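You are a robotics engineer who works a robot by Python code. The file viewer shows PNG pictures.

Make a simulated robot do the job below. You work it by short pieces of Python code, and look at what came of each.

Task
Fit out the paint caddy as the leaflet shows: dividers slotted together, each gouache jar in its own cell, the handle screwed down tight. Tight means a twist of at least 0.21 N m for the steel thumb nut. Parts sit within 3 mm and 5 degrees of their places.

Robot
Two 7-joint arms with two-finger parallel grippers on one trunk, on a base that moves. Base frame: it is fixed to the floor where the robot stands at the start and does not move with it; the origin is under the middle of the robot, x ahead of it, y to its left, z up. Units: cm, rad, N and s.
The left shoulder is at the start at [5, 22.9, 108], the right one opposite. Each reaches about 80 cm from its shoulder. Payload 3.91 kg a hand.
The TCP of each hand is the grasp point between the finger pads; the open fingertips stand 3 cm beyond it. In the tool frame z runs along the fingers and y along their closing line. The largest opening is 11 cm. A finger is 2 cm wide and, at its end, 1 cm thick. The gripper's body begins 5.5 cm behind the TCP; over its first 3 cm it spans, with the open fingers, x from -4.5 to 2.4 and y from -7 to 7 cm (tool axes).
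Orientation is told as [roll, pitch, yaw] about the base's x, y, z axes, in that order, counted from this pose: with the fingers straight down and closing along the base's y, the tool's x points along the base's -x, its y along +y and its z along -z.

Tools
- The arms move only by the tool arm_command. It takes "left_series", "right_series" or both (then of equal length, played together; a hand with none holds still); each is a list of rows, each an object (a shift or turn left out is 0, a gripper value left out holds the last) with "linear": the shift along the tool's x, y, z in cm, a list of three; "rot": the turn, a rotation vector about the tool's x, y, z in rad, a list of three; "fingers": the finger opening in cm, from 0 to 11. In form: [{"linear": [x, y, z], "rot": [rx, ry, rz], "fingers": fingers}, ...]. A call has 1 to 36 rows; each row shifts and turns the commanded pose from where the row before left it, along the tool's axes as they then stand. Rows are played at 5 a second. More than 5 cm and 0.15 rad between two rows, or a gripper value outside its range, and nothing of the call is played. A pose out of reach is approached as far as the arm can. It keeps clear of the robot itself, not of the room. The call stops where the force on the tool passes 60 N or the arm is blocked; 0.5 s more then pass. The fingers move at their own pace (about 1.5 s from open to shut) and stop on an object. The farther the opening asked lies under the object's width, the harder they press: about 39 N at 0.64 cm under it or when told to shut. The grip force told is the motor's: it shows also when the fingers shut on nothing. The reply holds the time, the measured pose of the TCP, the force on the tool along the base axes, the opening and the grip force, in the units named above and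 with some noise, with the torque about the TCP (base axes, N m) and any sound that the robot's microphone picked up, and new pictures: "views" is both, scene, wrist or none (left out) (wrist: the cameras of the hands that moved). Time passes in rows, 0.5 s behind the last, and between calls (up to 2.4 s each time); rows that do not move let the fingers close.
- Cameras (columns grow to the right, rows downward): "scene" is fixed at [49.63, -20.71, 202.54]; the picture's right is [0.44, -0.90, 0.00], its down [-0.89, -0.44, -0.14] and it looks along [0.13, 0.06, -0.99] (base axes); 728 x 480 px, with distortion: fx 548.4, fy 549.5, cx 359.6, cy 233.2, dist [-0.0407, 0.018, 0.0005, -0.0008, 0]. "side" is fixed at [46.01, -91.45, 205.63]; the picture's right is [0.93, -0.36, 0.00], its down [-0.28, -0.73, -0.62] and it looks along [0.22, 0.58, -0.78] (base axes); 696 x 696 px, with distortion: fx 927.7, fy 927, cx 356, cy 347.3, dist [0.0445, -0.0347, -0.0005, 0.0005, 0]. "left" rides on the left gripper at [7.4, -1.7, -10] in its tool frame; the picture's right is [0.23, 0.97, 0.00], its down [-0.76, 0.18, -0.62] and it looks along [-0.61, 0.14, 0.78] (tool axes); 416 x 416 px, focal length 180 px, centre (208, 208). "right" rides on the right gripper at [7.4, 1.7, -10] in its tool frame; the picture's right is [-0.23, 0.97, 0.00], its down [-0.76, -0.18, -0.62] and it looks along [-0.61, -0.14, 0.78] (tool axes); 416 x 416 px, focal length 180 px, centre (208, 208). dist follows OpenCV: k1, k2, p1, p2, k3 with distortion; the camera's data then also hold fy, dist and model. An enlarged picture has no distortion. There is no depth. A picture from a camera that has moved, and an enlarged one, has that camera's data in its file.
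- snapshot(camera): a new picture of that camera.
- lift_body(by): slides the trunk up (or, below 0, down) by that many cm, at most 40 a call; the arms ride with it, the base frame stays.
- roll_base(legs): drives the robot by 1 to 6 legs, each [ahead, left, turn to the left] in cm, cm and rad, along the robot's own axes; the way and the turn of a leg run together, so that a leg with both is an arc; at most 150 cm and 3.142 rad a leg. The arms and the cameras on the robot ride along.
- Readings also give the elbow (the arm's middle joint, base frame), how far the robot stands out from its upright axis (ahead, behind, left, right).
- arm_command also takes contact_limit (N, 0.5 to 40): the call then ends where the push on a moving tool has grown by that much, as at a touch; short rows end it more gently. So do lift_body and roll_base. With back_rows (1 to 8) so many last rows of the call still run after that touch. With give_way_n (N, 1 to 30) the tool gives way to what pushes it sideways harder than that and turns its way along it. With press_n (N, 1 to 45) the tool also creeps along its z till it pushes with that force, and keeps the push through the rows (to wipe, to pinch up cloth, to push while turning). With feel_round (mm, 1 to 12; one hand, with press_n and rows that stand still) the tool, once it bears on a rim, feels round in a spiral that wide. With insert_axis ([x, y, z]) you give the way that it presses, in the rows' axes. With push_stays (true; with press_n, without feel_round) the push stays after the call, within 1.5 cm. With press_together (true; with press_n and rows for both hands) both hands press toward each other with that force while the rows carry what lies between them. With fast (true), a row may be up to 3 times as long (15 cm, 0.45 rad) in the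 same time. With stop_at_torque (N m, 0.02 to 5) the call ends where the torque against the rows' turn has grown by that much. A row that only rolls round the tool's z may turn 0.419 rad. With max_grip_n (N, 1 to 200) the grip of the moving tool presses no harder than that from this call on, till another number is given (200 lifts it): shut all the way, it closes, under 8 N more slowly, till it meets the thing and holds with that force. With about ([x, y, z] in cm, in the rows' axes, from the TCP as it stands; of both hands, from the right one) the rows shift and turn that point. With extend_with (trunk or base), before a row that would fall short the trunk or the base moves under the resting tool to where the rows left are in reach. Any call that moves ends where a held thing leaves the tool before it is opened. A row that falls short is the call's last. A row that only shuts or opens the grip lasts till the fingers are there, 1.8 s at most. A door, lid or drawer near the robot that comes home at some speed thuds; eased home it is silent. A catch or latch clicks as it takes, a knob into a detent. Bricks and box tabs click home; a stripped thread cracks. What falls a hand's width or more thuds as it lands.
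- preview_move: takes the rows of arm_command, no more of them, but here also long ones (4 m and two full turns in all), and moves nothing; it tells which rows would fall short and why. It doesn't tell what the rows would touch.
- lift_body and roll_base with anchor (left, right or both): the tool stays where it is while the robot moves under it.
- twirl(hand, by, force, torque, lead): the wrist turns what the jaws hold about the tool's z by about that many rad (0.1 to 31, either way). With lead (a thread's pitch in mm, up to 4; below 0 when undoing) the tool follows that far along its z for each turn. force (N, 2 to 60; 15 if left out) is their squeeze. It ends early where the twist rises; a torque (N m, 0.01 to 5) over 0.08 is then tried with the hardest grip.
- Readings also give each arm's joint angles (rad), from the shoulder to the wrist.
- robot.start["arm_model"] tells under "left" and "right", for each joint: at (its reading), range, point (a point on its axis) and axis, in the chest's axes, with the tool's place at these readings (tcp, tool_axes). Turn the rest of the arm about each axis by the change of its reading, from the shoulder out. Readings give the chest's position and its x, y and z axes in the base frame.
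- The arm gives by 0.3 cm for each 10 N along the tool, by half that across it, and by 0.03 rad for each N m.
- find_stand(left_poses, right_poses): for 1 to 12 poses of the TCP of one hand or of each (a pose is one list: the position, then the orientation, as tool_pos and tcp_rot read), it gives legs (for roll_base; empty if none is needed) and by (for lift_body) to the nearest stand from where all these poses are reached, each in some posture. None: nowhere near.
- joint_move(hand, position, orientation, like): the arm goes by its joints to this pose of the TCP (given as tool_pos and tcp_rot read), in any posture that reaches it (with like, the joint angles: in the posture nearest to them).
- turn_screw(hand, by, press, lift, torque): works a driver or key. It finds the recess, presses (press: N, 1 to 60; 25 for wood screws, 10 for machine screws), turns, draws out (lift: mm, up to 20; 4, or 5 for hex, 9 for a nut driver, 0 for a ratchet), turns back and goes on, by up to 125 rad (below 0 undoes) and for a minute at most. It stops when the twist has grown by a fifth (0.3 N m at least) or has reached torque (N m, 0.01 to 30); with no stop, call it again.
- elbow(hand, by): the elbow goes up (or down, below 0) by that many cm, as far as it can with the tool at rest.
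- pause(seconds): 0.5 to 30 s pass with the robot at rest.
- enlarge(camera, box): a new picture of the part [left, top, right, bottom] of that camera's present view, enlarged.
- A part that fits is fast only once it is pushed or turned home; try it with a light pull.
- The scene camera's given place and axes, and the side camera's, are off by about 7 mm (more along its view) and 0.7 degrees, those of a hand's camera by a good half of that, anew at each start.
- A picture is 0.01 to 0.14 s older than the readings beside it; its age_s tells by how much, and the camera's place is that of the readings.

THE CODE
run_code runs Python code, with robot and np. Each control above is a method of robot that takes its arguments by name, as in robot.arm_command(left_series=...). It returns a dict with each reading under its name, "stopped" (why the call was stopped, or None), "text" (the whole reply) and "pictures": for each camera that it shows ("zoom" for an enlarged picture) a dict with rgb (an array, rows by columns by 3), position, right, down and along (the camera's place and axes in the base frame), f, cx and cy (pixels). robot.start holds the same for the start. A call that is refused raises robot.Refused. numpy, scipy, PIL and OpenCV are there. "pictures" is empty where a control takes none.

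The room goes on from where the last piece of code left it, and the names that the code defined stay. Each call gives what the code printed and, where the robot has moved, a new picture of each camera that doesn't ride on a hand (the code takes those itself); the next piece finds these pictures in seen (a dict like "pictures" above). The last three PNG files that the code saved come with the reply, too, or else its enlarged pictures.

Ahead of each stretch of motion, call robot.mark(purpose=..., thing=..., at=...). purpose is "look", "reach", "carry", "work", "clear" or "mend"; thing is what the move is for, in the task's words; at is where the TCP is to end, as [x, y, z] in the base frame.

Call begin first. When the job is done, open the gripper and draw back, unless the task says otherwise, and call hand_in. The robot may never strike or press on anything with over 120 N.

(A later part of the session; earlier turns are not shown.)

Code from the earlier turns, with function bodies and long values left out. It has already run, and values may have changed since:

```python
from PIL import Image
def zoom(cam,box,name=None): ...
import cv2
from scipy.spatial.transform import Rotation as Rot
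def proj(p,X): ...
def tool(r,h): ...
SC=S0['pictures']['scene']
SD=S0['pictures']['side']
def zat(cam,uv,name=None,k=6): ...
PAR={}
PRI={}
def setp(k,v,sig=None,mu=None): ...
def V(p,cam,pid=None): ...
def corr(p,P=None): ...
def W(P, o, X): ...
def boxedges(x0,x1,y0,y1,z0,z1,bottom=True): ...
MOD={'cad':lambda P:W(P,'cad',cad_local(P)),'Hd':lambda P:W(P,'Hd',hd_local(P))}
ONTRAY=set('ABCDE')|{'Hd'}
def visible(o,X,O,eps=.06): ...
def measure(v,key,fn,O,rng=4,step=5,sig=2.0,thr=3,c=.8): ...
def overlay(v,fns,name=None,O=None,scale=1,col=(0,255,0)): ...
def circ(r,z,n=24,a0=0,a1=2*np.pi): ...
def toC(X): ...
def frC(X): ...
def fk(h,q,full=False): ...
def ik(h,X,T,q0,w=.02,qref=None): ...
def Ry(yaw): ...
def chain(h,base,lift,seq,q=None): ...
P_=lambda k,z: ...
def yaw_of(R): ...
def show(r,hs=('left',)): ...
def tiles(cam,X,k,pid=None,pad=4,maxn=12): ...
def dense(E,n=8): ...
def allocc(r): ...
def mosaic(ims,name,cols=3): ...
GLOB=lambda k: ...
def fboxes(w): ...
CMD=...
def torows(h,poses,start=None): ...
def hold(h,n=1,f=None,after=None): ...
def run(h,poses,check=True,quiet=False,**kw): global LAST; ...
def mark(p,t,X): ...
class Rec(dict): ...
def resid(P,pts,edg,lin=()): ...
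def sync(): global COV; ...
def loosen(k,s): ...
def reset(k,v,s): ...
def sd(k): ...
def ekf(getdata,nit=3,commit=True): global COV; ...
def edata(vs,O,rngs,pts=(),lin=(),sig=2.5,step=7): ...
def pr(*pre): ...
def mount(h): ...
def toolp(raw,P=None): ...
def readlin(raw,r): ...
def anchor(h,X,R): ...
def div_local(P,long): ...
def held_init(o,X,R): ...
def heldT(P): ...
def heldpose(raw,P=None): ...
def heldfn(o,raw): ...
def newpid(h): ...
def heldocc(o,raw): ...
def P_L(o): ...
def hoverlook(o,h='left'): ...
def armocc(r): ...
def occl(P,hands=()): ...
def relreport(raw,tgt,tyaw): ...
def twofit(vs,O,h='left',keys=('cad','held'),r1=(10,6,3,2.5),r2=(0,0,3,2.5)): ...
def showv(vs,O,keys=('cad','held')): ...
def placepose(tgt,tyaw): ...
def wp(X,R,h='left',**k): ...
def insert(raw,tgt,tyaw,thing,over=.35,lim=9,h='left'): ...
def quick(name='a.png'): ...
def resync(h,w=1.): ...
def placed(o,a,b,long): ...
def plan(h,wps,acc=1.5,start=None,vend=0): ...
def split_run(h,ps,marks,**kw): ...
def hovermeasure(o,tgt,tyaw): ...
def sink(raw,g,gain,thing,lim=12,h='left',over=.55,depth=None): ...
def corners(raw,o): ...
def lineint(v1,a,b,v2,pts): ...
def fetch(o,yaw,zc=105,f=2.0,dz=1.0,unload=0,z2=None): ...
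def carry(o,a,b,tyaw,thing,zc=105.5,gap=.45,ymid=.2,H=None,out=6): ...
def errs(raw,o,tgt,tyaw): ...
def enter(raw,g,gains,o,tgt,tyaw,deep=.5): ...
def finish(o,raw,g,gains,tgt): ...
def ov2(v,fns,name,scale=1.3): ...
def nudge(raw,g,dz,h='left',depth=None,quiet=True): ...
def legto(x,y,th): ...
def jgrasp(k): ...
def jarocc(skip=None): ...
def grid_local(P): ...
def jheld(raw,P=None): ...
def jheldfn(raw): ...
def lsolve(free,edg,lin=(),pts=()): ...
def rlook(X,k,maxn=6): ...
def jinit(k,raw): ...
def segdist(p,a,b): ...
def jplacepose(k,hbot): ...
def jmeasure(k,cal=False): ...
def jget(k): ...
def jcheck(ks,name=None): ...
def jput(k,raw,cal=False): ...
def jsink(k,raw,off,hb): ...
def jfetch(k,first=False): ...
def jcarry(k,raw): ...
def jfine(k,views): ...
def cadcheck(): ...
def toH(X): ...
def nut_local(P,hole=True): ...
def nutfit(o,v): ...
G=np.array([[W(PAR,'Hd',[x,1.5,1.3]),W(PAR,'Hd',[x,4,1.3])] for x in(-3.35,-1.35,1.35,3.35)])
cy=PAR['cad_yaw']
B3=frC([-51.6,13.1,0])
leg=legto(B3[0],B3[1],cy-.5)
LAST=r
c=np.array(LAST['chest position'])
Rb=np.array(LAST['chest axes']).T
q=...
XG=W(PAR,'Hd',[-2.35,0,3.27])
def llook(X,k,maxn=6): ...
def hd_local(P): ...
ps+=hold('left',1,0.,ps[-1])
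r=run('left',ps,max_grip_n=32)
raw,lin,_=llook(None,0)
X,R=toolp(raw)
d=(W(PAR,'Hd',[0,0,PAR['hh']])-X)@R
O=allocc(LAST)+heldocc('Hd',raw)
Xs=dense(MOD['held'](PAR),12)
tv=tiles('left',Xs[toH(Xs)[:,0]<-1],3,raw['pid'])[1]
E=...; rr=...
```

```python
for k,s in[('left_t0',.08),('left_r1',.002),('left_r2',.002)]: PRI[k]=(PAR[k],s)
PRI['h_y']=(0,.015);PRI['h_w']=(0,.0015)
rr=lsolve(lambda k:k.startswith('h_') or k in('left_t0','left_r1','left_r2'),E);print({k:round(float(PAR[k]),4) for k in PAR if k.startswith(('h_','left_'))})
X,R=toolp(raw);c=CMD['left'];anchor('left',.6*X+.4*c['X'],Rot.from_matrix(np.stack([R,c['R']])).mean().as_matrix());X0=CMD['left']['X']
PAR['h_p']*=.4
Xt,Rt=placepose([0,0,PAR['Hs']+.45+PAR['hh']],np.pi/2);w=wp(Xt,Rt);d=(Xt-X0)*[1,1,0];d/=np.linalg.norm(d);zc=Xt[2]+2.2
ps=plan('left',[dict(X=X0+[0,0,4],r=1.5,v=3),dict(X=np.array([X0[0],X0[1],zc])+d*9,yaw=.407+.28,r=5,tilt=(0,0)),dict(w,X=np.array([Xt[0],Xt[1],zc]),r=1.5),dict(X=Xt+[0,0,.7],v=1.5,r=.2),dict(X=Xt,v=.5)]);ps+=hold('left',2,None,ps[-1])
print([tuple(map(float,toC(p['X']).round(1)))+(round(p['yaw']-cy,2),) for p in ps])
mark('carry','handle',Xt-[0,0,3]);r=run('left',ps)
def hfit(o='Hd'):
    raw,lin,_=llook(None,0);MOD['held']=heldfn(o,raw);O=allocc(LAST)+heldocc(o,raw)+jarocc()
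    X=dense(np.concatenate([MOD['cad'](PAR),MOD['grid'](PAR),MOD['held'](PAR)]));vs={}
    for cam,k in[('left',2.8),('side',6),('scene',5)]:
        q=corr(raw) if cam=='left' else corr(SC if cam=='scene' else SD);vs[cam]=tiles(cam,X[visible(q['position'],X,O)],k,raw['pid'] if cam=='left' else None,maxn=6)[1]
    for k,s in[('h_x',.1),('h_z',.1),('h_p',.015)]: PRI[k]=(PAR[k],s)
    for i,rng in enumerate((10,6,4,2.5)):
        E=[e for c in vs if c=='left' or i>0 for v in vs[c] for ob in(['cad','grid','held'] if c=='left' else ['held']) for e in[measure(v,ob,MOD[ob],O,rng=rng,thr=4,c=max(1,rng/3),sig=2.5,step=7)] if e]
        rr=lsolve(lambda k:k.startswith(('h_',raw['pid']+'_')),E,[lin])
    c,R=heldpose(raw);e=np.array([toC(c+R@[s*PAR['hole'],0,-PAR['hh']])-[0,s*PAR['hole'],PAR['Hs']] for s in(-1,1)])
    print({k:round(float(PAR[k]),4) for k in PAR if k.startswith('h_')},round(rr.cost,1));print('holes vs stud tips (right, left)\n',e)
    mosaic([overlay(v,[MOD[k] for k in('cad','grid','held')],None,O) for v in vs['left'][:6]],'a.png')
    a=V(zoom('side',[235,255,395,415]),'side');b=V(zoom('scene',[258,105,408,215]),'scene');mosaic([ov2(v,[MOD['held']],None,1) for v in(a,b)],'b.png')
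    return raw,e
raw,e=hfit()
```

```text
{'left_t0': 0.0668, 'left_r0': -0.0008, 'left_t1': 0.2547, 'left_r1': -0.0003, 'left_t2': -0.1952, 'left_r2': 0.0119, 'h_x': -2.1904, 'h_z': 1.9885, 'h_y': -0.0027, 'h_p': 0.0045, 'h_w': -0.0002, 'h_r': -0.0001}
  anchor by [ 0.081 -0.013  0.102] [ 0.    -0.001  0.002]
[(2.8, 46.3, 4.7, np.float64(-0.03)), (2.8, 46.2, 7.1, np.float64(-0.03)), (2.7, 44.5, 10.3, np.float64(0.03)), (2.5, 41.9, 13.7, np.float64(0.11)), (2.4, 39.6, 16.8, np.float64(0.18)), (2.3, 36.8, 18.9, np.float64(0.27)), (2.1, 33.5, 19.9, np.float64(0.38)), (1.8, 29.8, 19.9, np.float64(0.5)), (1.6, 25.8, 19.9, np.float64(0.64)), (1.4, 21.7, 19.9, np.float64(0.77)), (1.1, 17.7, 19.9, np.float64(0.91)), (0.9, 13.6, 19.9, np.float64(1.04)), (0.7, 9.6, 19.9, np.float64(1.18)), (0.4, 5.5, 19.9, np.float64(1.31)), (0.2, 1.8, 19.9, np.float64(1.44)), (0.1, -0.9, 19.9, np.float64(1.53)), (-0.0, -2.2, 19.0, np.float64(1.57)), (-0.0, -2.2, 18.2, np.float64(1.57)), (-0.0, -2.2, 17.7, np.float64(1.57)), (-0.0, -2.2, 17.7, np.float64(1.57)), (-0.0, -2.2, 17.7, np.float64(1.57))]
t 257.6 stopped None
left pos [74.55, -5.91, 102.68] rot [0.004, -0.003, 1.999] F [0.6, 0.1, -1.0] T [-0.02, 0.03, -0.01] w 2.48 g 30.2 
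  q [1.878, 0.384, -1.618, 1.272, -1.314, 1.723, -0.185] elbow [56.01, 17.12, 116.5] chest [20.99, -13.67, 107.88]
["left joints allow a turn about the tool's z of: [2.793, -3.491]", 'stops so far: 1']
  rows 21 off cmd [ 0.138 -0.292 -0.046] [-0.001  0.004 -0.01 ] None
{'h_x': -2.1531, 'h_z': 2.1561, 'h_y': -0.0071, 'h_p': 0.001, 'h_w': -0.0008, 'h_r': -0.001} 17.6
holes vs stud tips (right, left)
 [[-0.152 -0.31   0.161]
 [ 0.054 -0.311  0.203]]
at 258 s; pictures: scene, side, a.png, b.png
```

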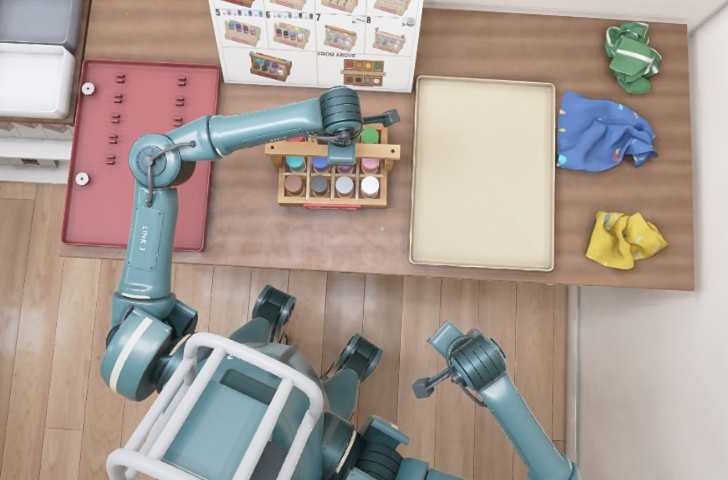

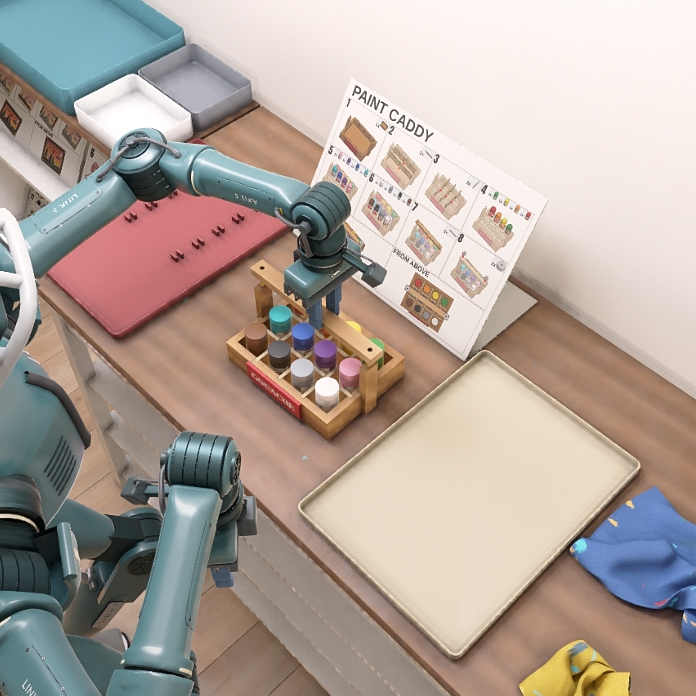

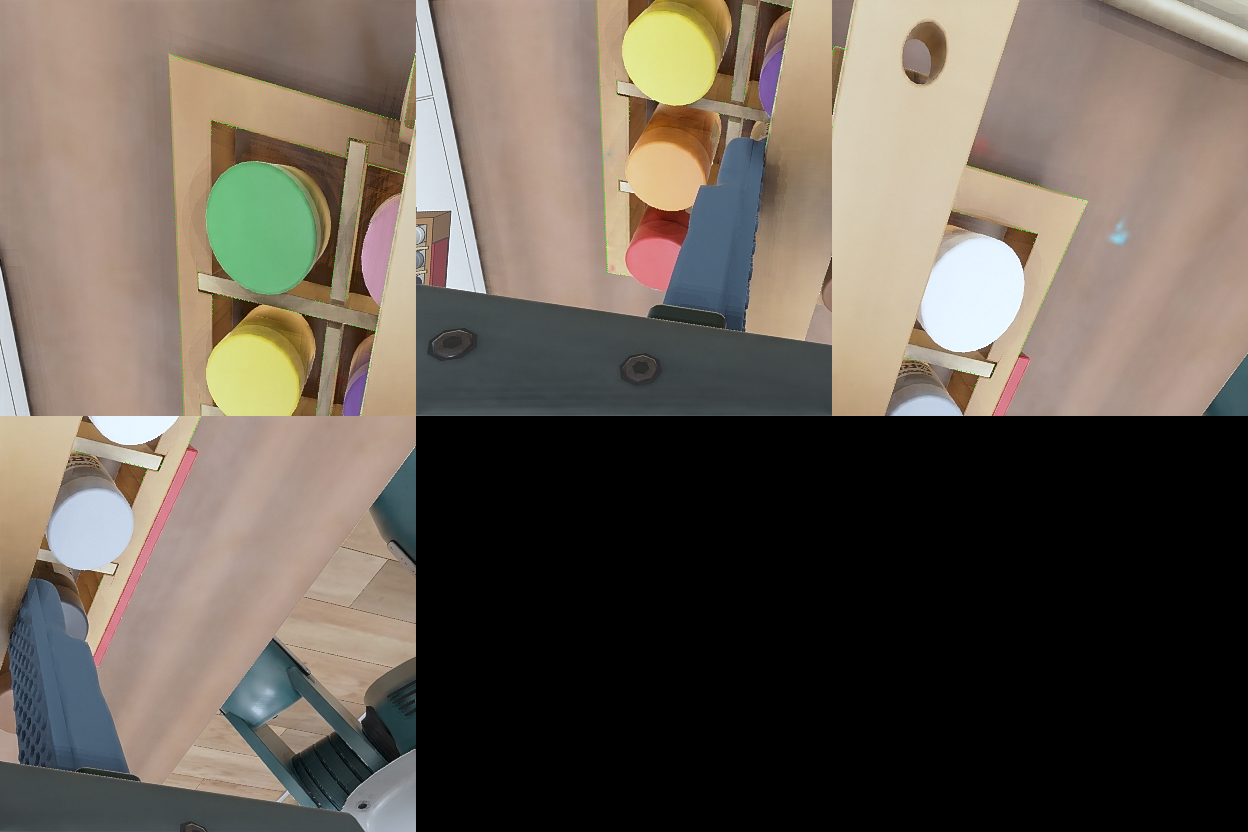

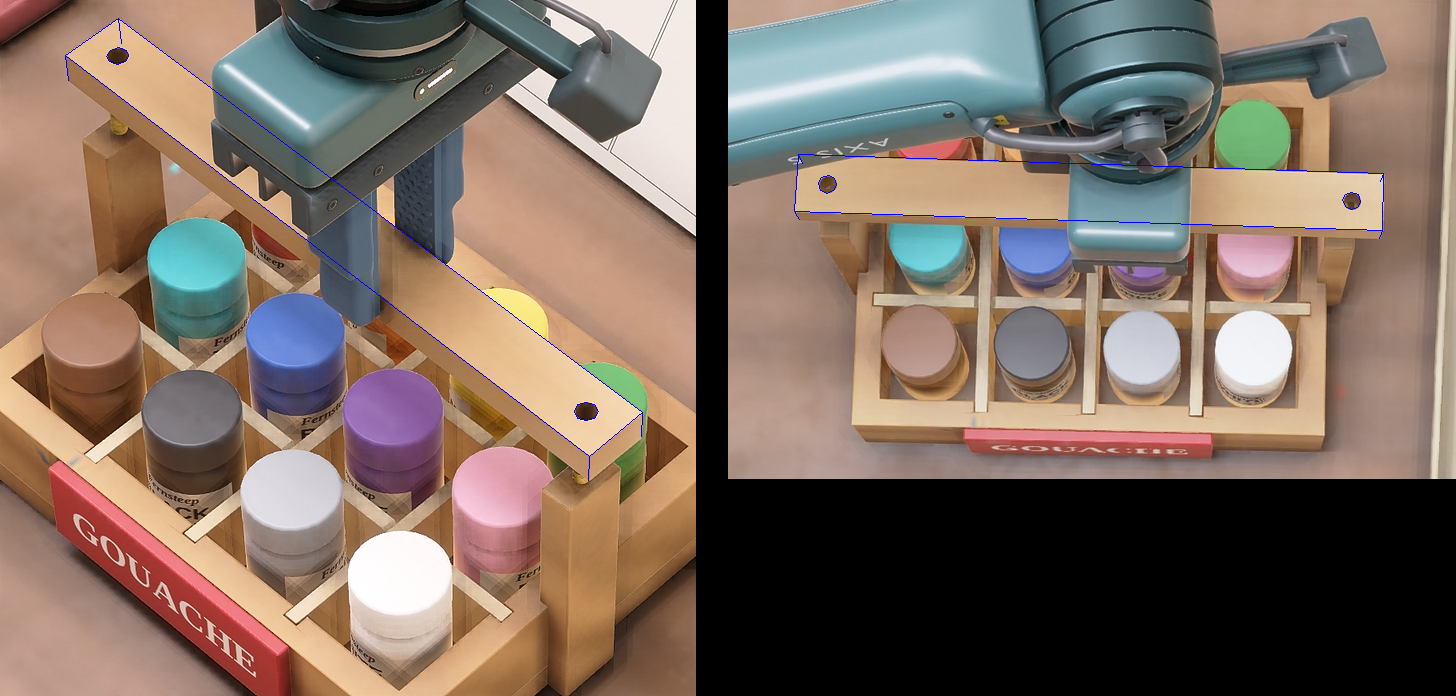

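```python
import inspect
print(CMD['left'])
print(e)
raw,e=hfit()
print(e)
```

```text
{'X': array([ 74.412,  -5.618, 102.726]), 'R': array([[ 0.424, -0.906, -0.001],
       [-0.906, -0.424,  0.002],
       [-0.002, -0.   , -1.   ]]), 'f': 0.0, 'yaw': np.float64(2.008521497525866)}
[[-0.152 -0.31   0.161]
 [ 0.054 -0.311  0.203]]
{'h_x': -2.1604, 'h_z': 2.1167, 'h_y': 0.0148, 'h_p': 0.0019, 'h_w': -0.0, 'h_r': -0.0014} 26.2
holes vs stud tips (right, left)
 [[-0.174 -0.311  0.201]
 [ 0.041 -0.312  0.234]]
[[-0.174 -0.311  0.201]
 [ 0.041 -0.312  0.234]]
at 258 s; pictures: a.png, b.png
```

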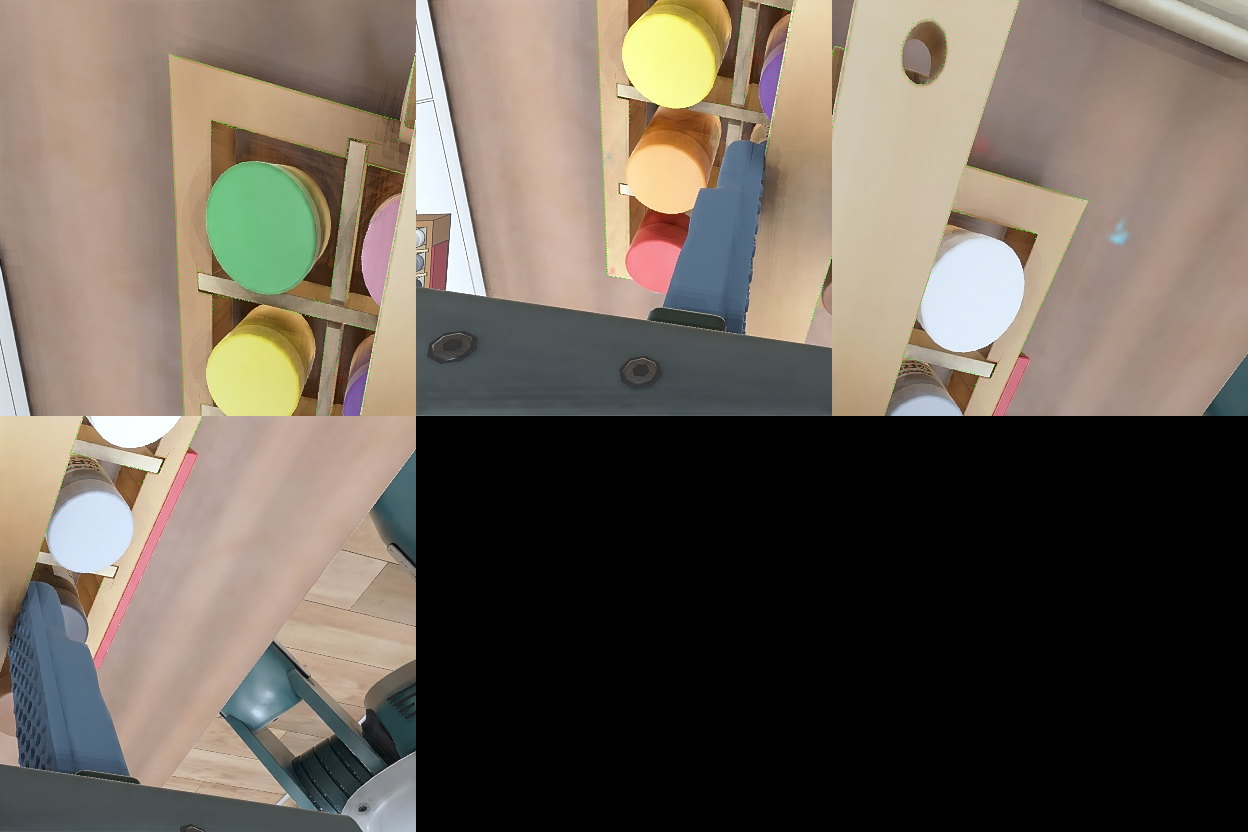

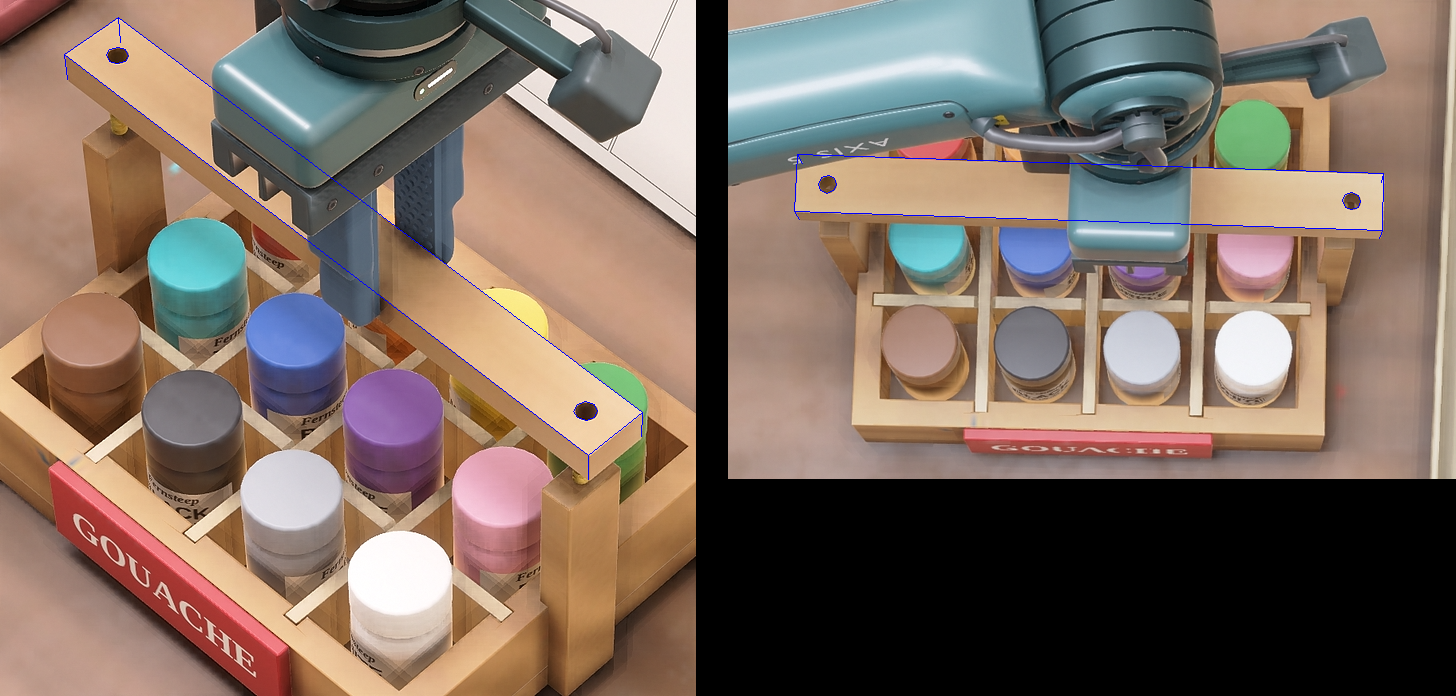

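```python
def hg(e): return np.array([e[:,0].mean(),e[:,1].mean(),0,0,0,-(e[1,0]-e[0,0])/(2*PAR['hole'])])
g=hg(e);print(g)
p=nudge(raw,g*[.85,.85,0,0,0,.65],0,depth=0)
mark('carry','handle',p['X']-[0,0,2.8])
r=run('left',[p]+hold('left',1,after=p))
raw,e=hfit();print(hg(e))
```

```text
[-0.067 -0.312  0.     0.     0.    -0.009]
  anchor by [ 0.071 -0.284 -0.108] [-0.     0.004 -0.009]
t 258.3 stopped None
left pos [74.43, -5.51, 102.59] rot [0.004, -0.005, 2.008] F [-0.2, -0.2, -1.0] T [-0.01, 0.02, 0.0] w 2.48 g 30.2 
  q [1.88, 0.393, -1.618, 1.279, -1.312, 1.724, -0.178] elbow [55.72, 17.51, 116.62] chest [20.99, -13.68, 107.88]
["left joints allow a turn about the tool's z of: [2.793, -3.491]", 'stops so far: 1']
  rows 2 off cmd [-0.004  0.122 -0.028] [0.001 0.001 0.003] None
{'h_x': -2.1735, 'h_z': 2.1094, 'h_y': 0.0164, 'h_p': 0.0035, 'h_w': -0.0001, 'h_r': -0.0012} 29.2
holes vs stud tips (right, left)
 [[-0.005 -0.014  0.274]
 [ 0.006 -0.014  0.304]]
[ 0.    -0.014  0.     0.     0.    -0.   ]
at 258 s; pictures: scene, side, a.png, b.png
```

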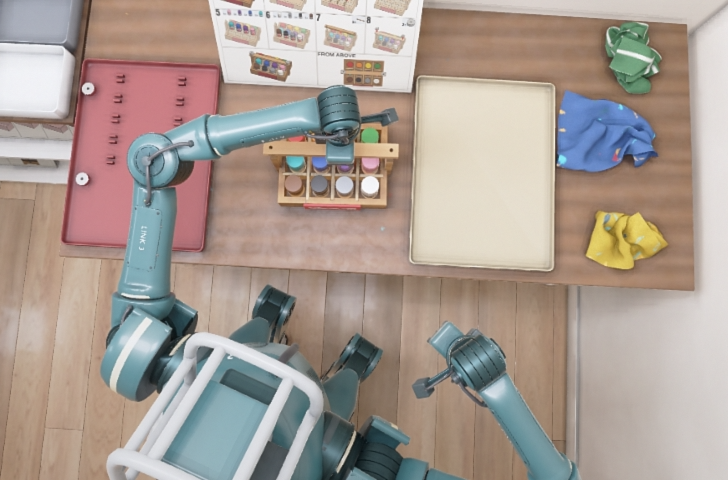

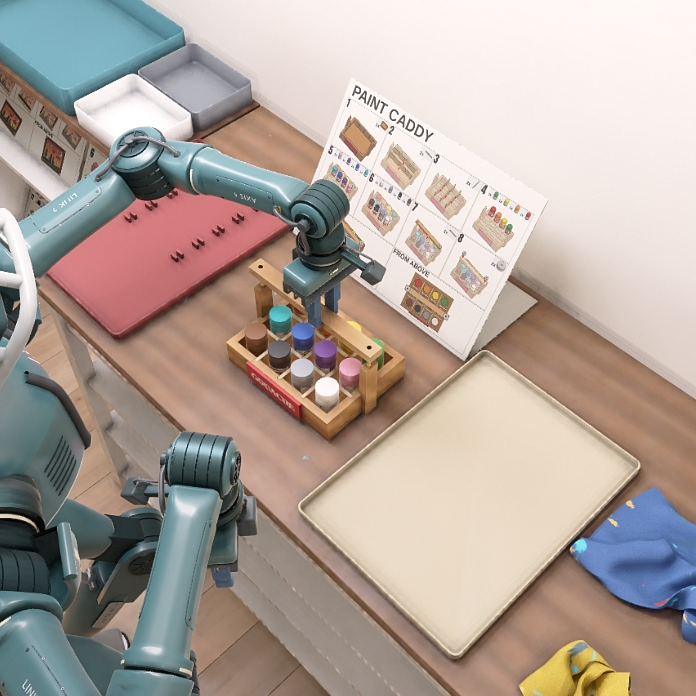

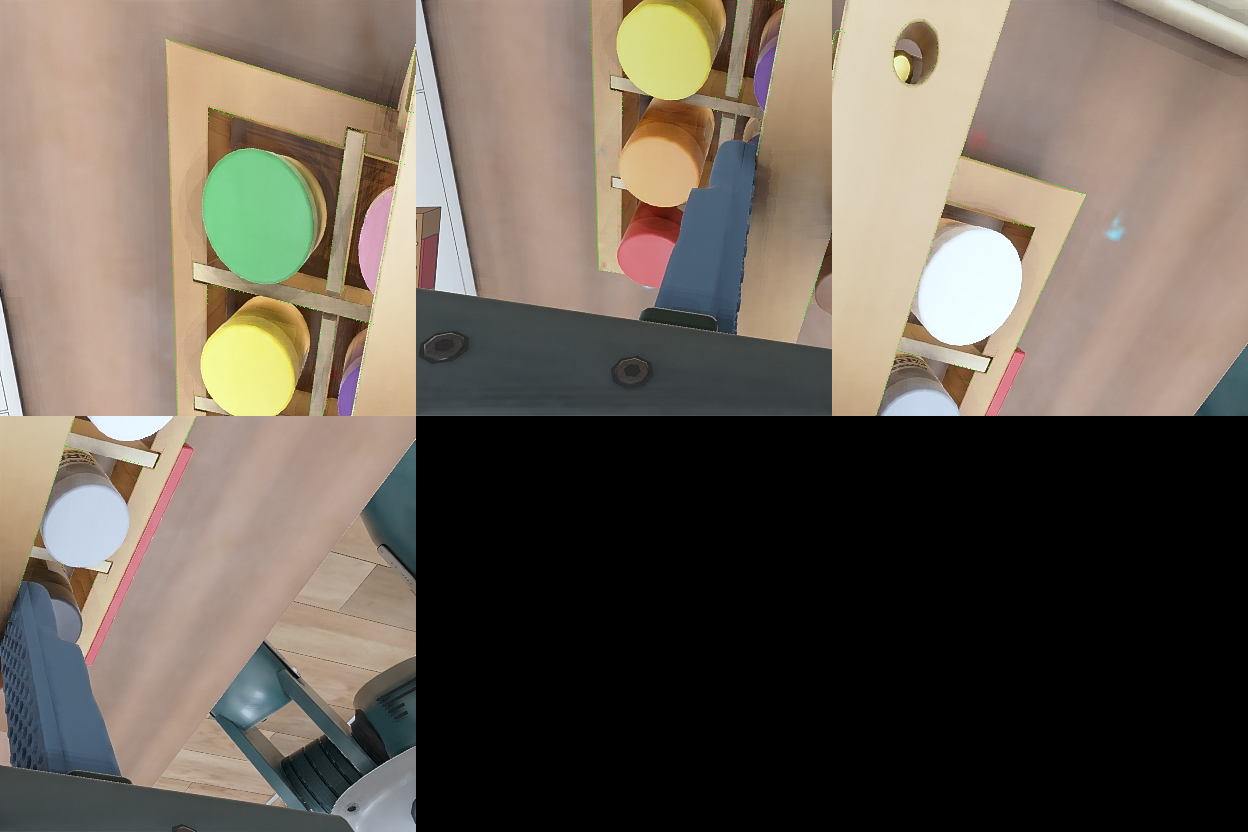

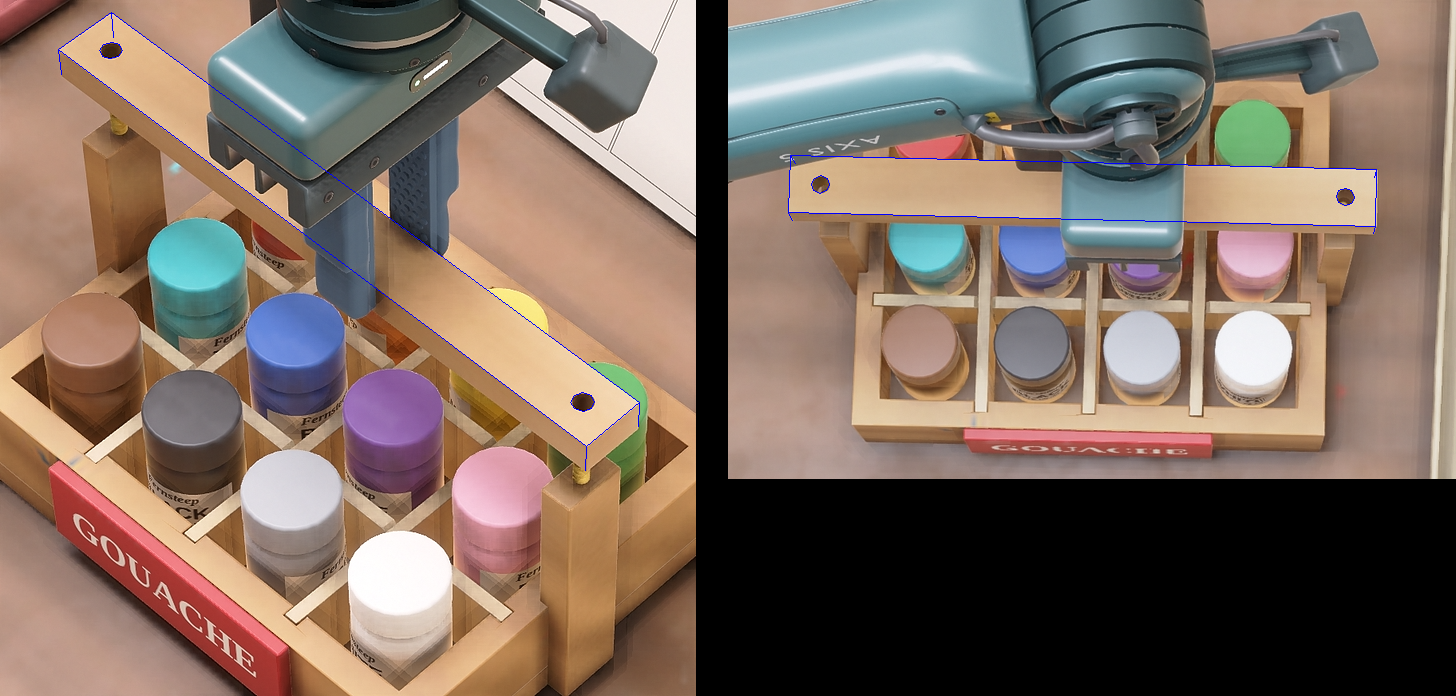

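```python
c=CMD['left'];ps=[dict(c,X=c['X']-[0,0,d]) for d in(.25,.5,.7,.85)]
r=run('left',ps+hold('left',2,after=ps[-1]),contact_limit=3)
raw,e=hfit();print(hg(e))
```

```text
t 259.7 stopped None
left pos [74.54, -5.41, 101.68] rot [0.004, -0.005, 2.008] F [-0.3, 0.4, -0.6] T [-0.01, -0.01, 0.05] w 2.48 g 29.5 
  q [1.866, 0.398, -1.623, 1.293, -1.321, 1.709, -0.175] elbow [55.9, 17.47, 116.19] chest [20.99, -13.68, 107.88]
["left joints allow a turn about the tool's z of: [2.793, -3.491]", 'stops so far: 1']
  rows 6 off cmd [ 0.106  0.222 -0.088] [0.001 0.001 0.003] None
{'h_x': -2.1697, 'h_z': 2.1036, 'h_y': 0.0173, 'h_p': 0.0021, 'h_w': 0.0001, 'h_r': -0.0013} 25.6
holes vs stud tips (right, left)
 [[ 0.022 -0.006 -0.667]
 [ 0.023 -0.006 -0.625]]
[ 0.023 -0.006  0.     0.     0.    -0.   ]
at 260 s; pictures: scene, side, a.png, b.png
```

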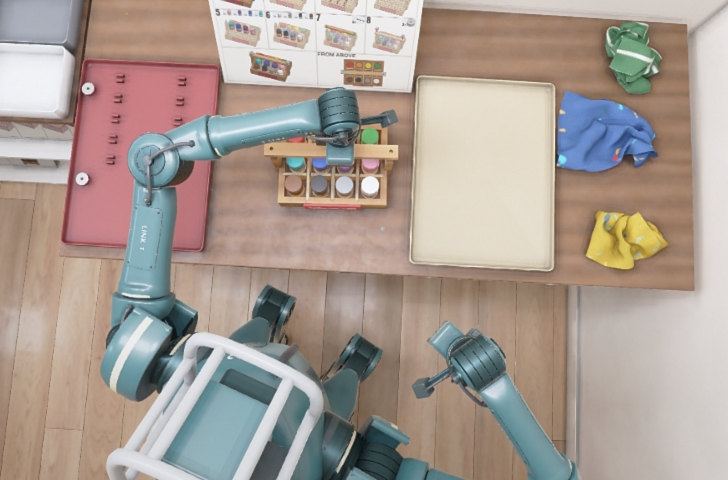

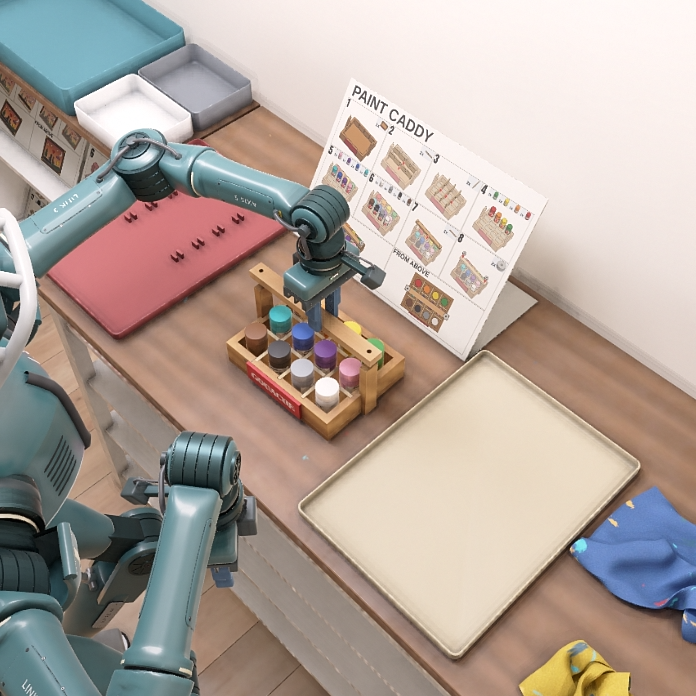

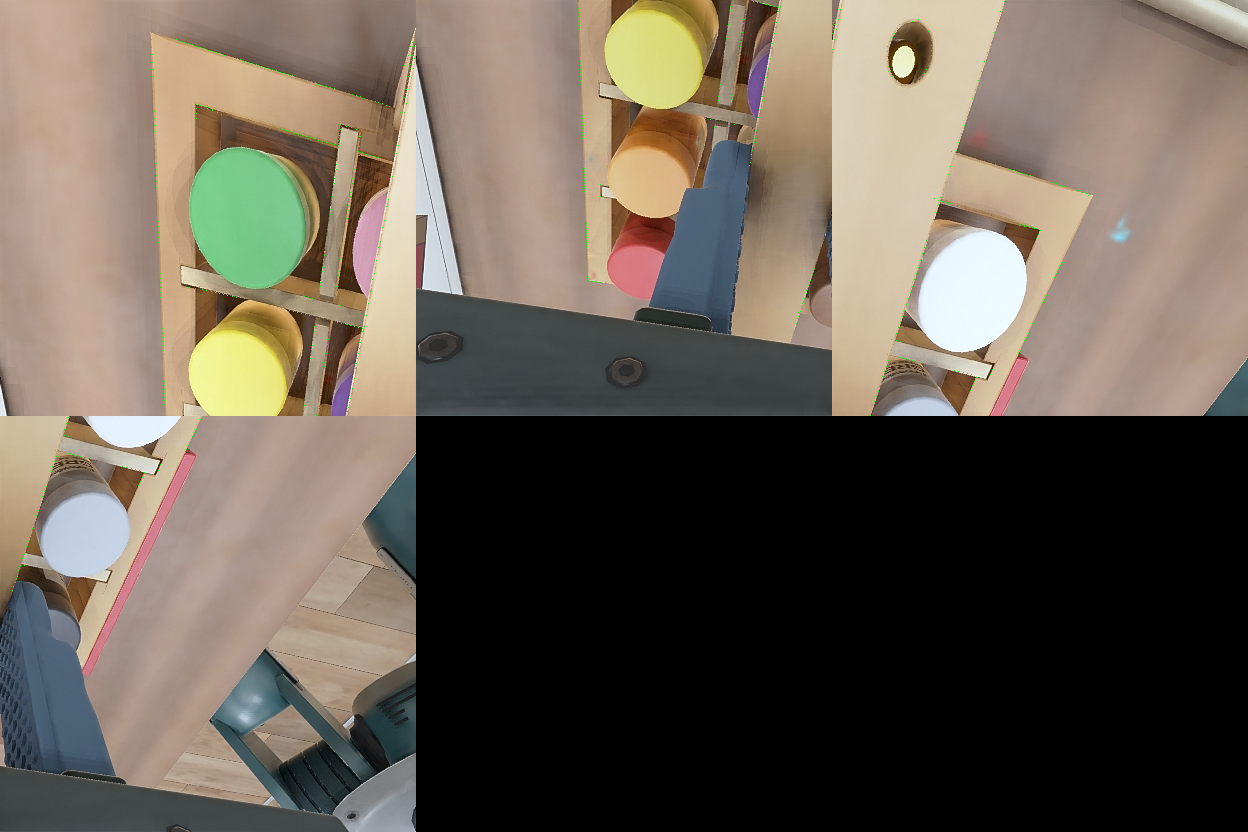

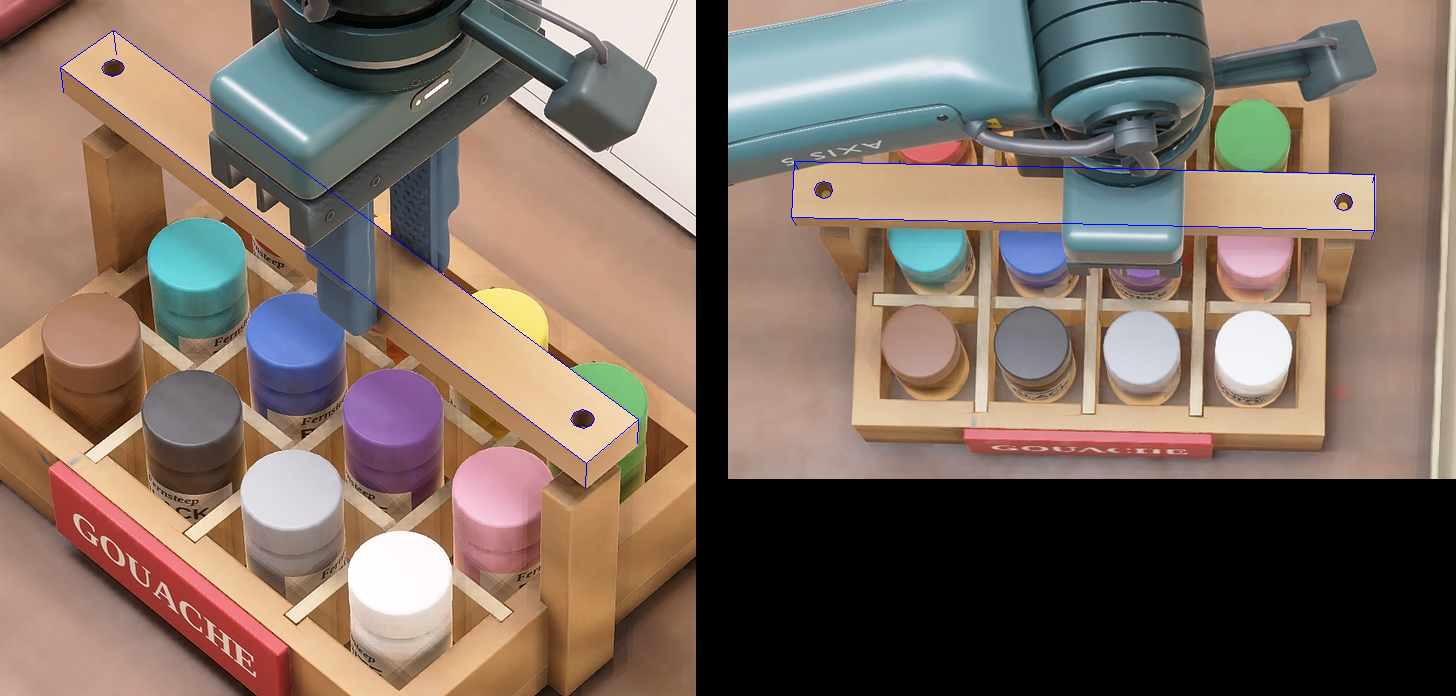

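```python
c=CMD['left'];ps=[dict(c,X=c['X']-[0,0,d]) for d in(.4,.85,1.3,1.65,1.85,2.0,2.12,2.22)]
r=run('left',ps+hold('left',1,after=ps[-1]),contact_limit=6)
raw,e=hfit();print(hg(e),'underside above posts',e[:,2]+PAR['Hs']-PAR['Hp'])
```

```text
t 262.1 stopped stopped in row 9 (left hand): the force on the tool changed by as much as was asked; the commanded pose now lies on the row's line, as far along as the tool got
left pos [74.32, -5.48, 99.94] rot [-0.001, -0.003, 2.009] F [-0.4, -0.2, -0.3] T [-0.02, -0.03, -0.01] w 2.48 g 30.5 
  q [1.838, 0.412, -1.635, 1.326, -1.346, 1.674, -0.161] elbow [55.9, 17.98, 115.27] chest [20.99, -13.68, 107.88]
["left joints allow a turn about the tool's z of: [2.793, -3.491]", 'stops so far: 1', "stopped in row 9 (left hand): the force on the tool changed by as much as was asked; the commanded pose now lies on the row's line, as far along as the tool got"]
  rows 9 off cmd [-0.114  0.152  0.392] [ 0.002 -0.004  0.003] stopped in row 9 (left hand): the force on the tool changed by as much as was asked; the commanded pose now lies on the row's line, as far along as the tool got
{'h_x': -2.1635, 'h_z': 2.1431, 'h_y': -0.002, 'h_p': -0.0006, 'h_w': -0.0013, 'h_r': -0.0004} 18.3
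holes vs stud tips (right, left)
 [[ 0.095  0.064 -2.565]
 [ 0.068  0.064 -2.504]]
[0.081 0.064 0.    0.    0.    0.001] underside above posts [0.051 0.111]
at 262 s; pictures: scene, side, a.png, b.png
```

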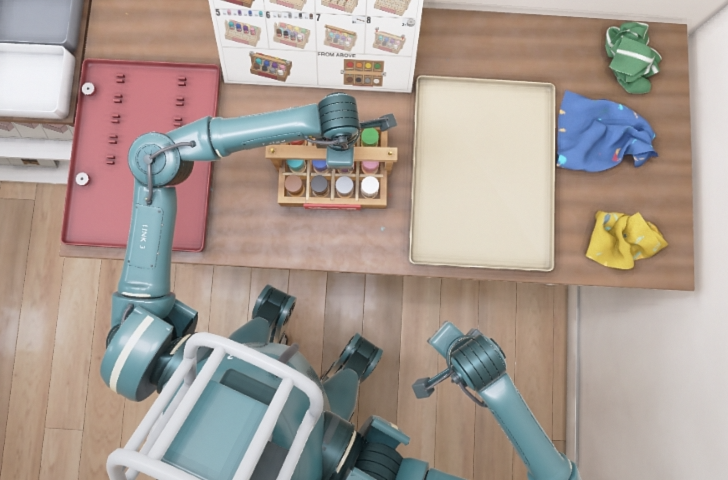

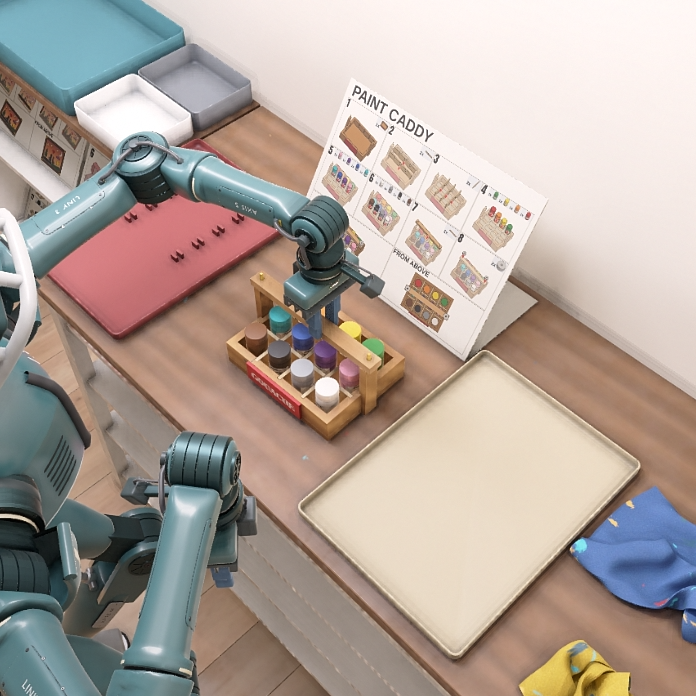

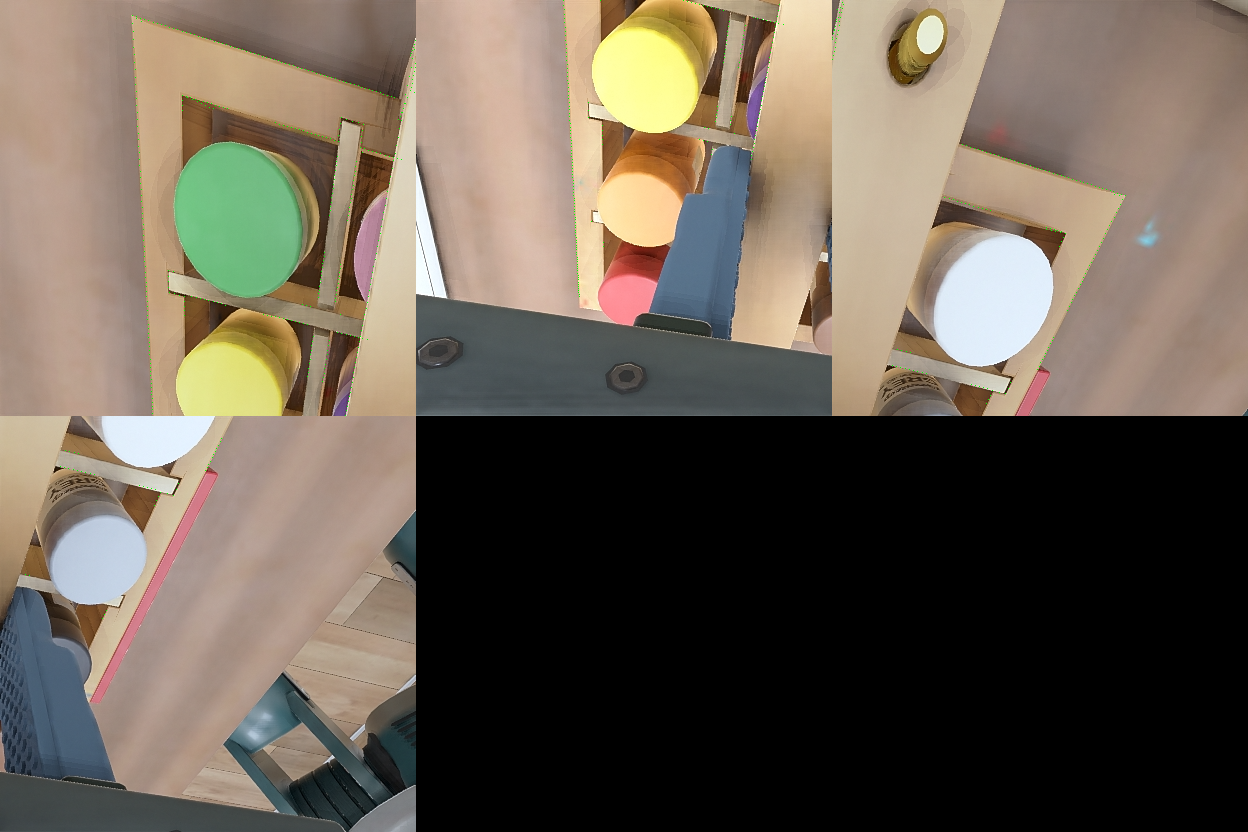

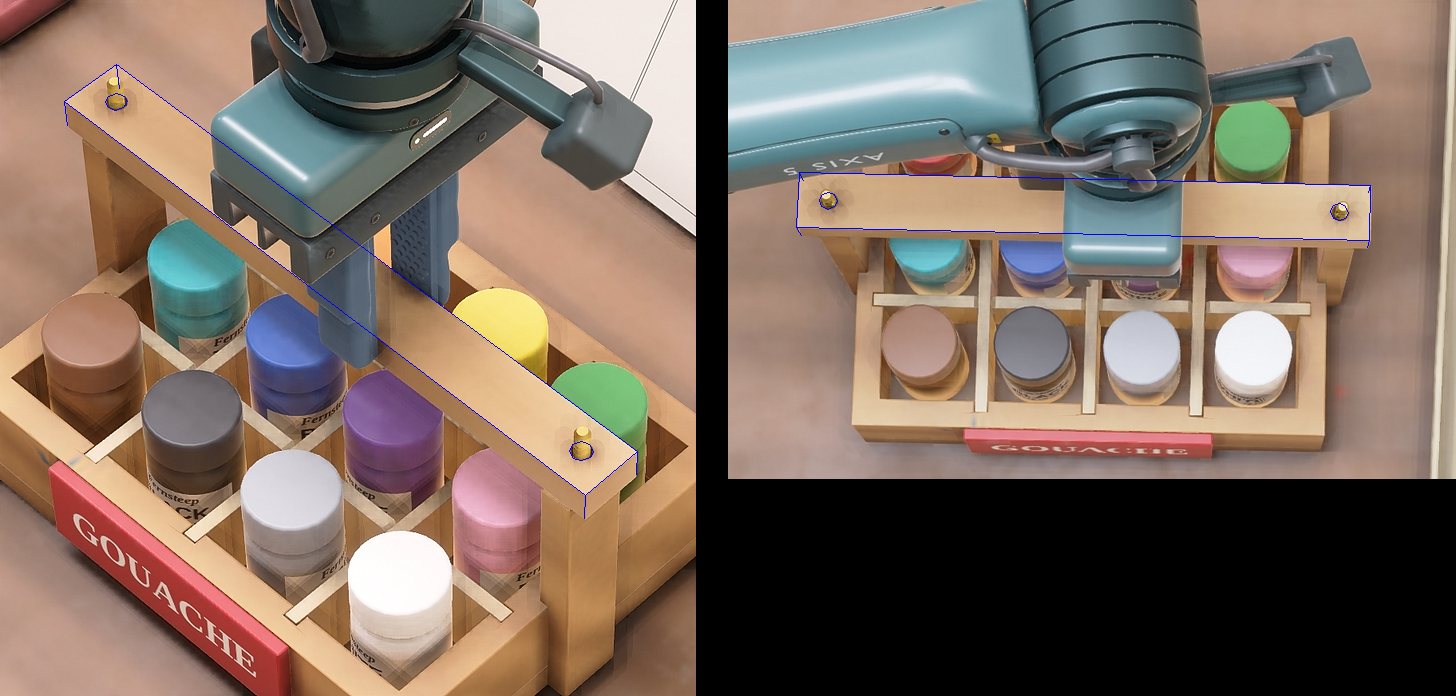

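```python
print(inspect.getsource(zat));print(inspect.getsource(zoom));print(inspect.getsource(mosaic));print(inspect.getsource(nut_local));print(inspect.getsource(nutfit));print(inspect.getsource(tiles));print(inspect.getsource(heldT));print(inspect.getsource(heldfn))
print({k:round(float(v),3) for k,v in PAR.items() if k.startswith(('N1','N2','n','h','H','z'))})
q=corr(raw);S=frC([0,-PAR['hole'],13.3]);uv=proj(q,S);print(uv)
u,v=np.ravel(uv)[:2]
z1=zoom('left',[int(u-25),int(v-25),int(u+25),int(v+25)])
z2=zoom('side',[355,335,385,365])
z3=zoom('side',[440,235,520,315])
from PIL import Image
mosaic([cv2.resize(z1['rgb'],(696,696),interpolation=cv2.INTER_CUBIC),z2['rgb'],z3['rgb']],'a.png')
```

```text
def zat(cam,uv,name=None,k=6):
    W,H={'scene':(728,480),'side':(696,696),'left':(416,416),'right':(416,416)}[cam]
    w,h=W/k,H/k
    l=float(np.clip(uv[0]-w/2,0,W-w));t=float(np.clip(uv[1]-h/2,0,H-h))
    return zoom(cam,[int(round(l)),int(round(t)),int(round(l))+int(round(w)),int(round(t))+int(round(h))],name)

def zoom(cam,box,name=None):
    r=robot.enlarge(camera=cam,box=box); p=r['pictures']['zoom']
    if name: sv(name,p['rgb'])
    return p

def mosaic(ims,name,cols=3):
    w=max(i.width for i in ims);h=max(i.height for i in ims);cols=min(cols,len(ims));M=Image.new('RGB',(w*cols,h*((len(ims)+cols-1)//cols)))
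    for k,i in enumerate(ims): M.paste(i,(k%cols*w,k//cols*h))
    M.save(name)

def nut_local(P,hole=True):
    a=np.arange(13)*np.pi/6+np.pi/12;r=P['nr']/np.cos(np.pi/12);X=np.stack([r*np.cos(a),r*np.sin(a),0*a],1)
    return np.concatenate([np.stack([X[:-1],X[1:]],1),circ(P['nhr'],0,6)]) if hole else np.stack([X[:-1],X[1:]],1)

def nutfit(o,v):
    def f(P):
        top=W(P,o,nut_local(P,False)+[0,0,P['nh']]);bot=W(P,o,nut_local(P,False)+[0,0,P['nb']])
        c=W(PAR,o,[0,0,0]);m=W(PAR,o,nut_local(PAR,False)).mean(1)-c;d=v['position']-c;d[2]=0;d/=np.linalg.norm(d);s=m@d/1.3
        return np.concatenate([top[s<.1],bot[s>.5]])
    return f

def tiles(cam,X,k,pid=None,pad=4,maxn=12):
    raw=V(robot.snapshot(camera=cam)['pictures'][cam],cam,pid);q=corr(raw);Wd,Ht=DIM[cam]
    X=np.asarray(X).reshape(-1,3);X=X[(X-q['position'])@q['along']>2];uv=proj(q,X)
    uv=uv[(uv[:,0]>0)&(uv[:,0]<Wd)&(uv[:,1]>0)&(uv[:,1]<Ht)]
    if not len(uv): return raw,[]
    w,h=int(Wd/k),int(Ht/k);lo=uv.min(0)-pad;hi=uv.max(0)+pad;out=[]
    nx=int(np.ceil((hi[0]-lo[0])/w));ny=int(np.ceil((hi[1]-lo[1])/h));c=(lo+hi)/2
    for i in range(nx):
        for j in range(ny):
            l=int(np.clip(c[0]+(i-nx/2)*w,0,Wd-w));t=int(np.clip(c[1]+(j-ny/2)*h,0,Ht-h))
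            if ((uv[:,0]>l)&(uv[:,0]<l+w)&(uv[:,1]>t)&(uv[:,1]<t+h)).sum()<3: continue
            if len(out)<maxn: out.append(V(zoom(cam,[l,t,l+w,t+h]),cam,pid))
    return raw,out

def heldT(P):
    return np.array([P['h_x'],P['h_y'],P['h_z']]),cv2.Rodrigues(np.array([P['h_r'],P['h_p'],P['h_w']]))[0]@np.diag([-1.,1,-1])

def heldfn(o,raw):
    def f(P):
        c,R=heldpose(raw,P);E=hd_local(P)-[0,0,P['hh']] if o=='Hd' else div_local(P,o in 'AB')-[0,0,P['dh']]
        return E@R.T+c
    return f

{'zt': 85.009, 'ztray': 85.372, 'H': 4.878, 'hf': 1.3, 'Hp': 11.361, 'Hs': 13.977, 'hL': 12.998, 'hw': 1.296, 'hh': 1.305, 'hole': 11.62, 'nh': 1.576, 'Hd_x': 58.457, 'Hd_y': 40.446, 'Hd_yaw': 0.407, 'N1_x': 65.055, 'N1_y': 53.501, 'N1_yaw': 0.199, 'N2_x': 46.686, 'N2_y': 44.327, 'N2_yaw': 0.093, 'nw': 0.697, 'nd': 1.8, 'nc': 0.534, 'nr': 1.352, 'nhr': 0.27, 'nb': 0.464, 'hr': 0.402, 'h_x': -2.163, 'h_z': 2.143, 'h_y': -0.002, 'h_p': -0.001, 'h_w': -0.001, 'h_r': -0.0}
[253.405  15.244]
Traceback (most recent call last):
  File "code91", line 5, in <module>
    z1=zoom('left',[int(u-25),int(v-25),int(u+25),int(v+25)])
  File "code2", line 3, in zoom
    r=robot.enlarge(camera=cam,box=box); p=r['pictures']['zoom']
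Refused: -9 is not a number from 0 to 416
at 262 s; pictures: none, as the robot has not moved
```

```python
z1=zoom('left',[230,0,276,46])
z2=zoom('side',[355,335,385,365])
z3=zoom('side',[440,235,520,315])
z4=zoom('scene',[62,160,112,193]);z5=zoom('scene',[64,72,114,105])
mosaic([Image.fromarray(cv2.resize(z1['rgb'],(696,696),interpolation=cv2.INTER_CUBIC))]+[Image.fromarray(z['rgb']) for z in (z2,z3,z4,z5)],'a.png')
```

```text
at 262 s; pictures: none, as the robot has not moved
```

View a.png

```text
The path a.png is not an absolute path, it should start with `/`. Maybe you meant /a.png?
```

```python
import os;print(os.getcwd())
mosaic([Image.fromarray(cv2.resize(z1['rgb'],(696,696),interpolation=cv2.INTER_CUBIC))]+[Image.fromarray(z['rgb']) for z in (z2,z3,z4,z5)],'c.png')
```

```text
/workdir/runs/start0
at 262 s; pictures: none, as the robot has not moved
```

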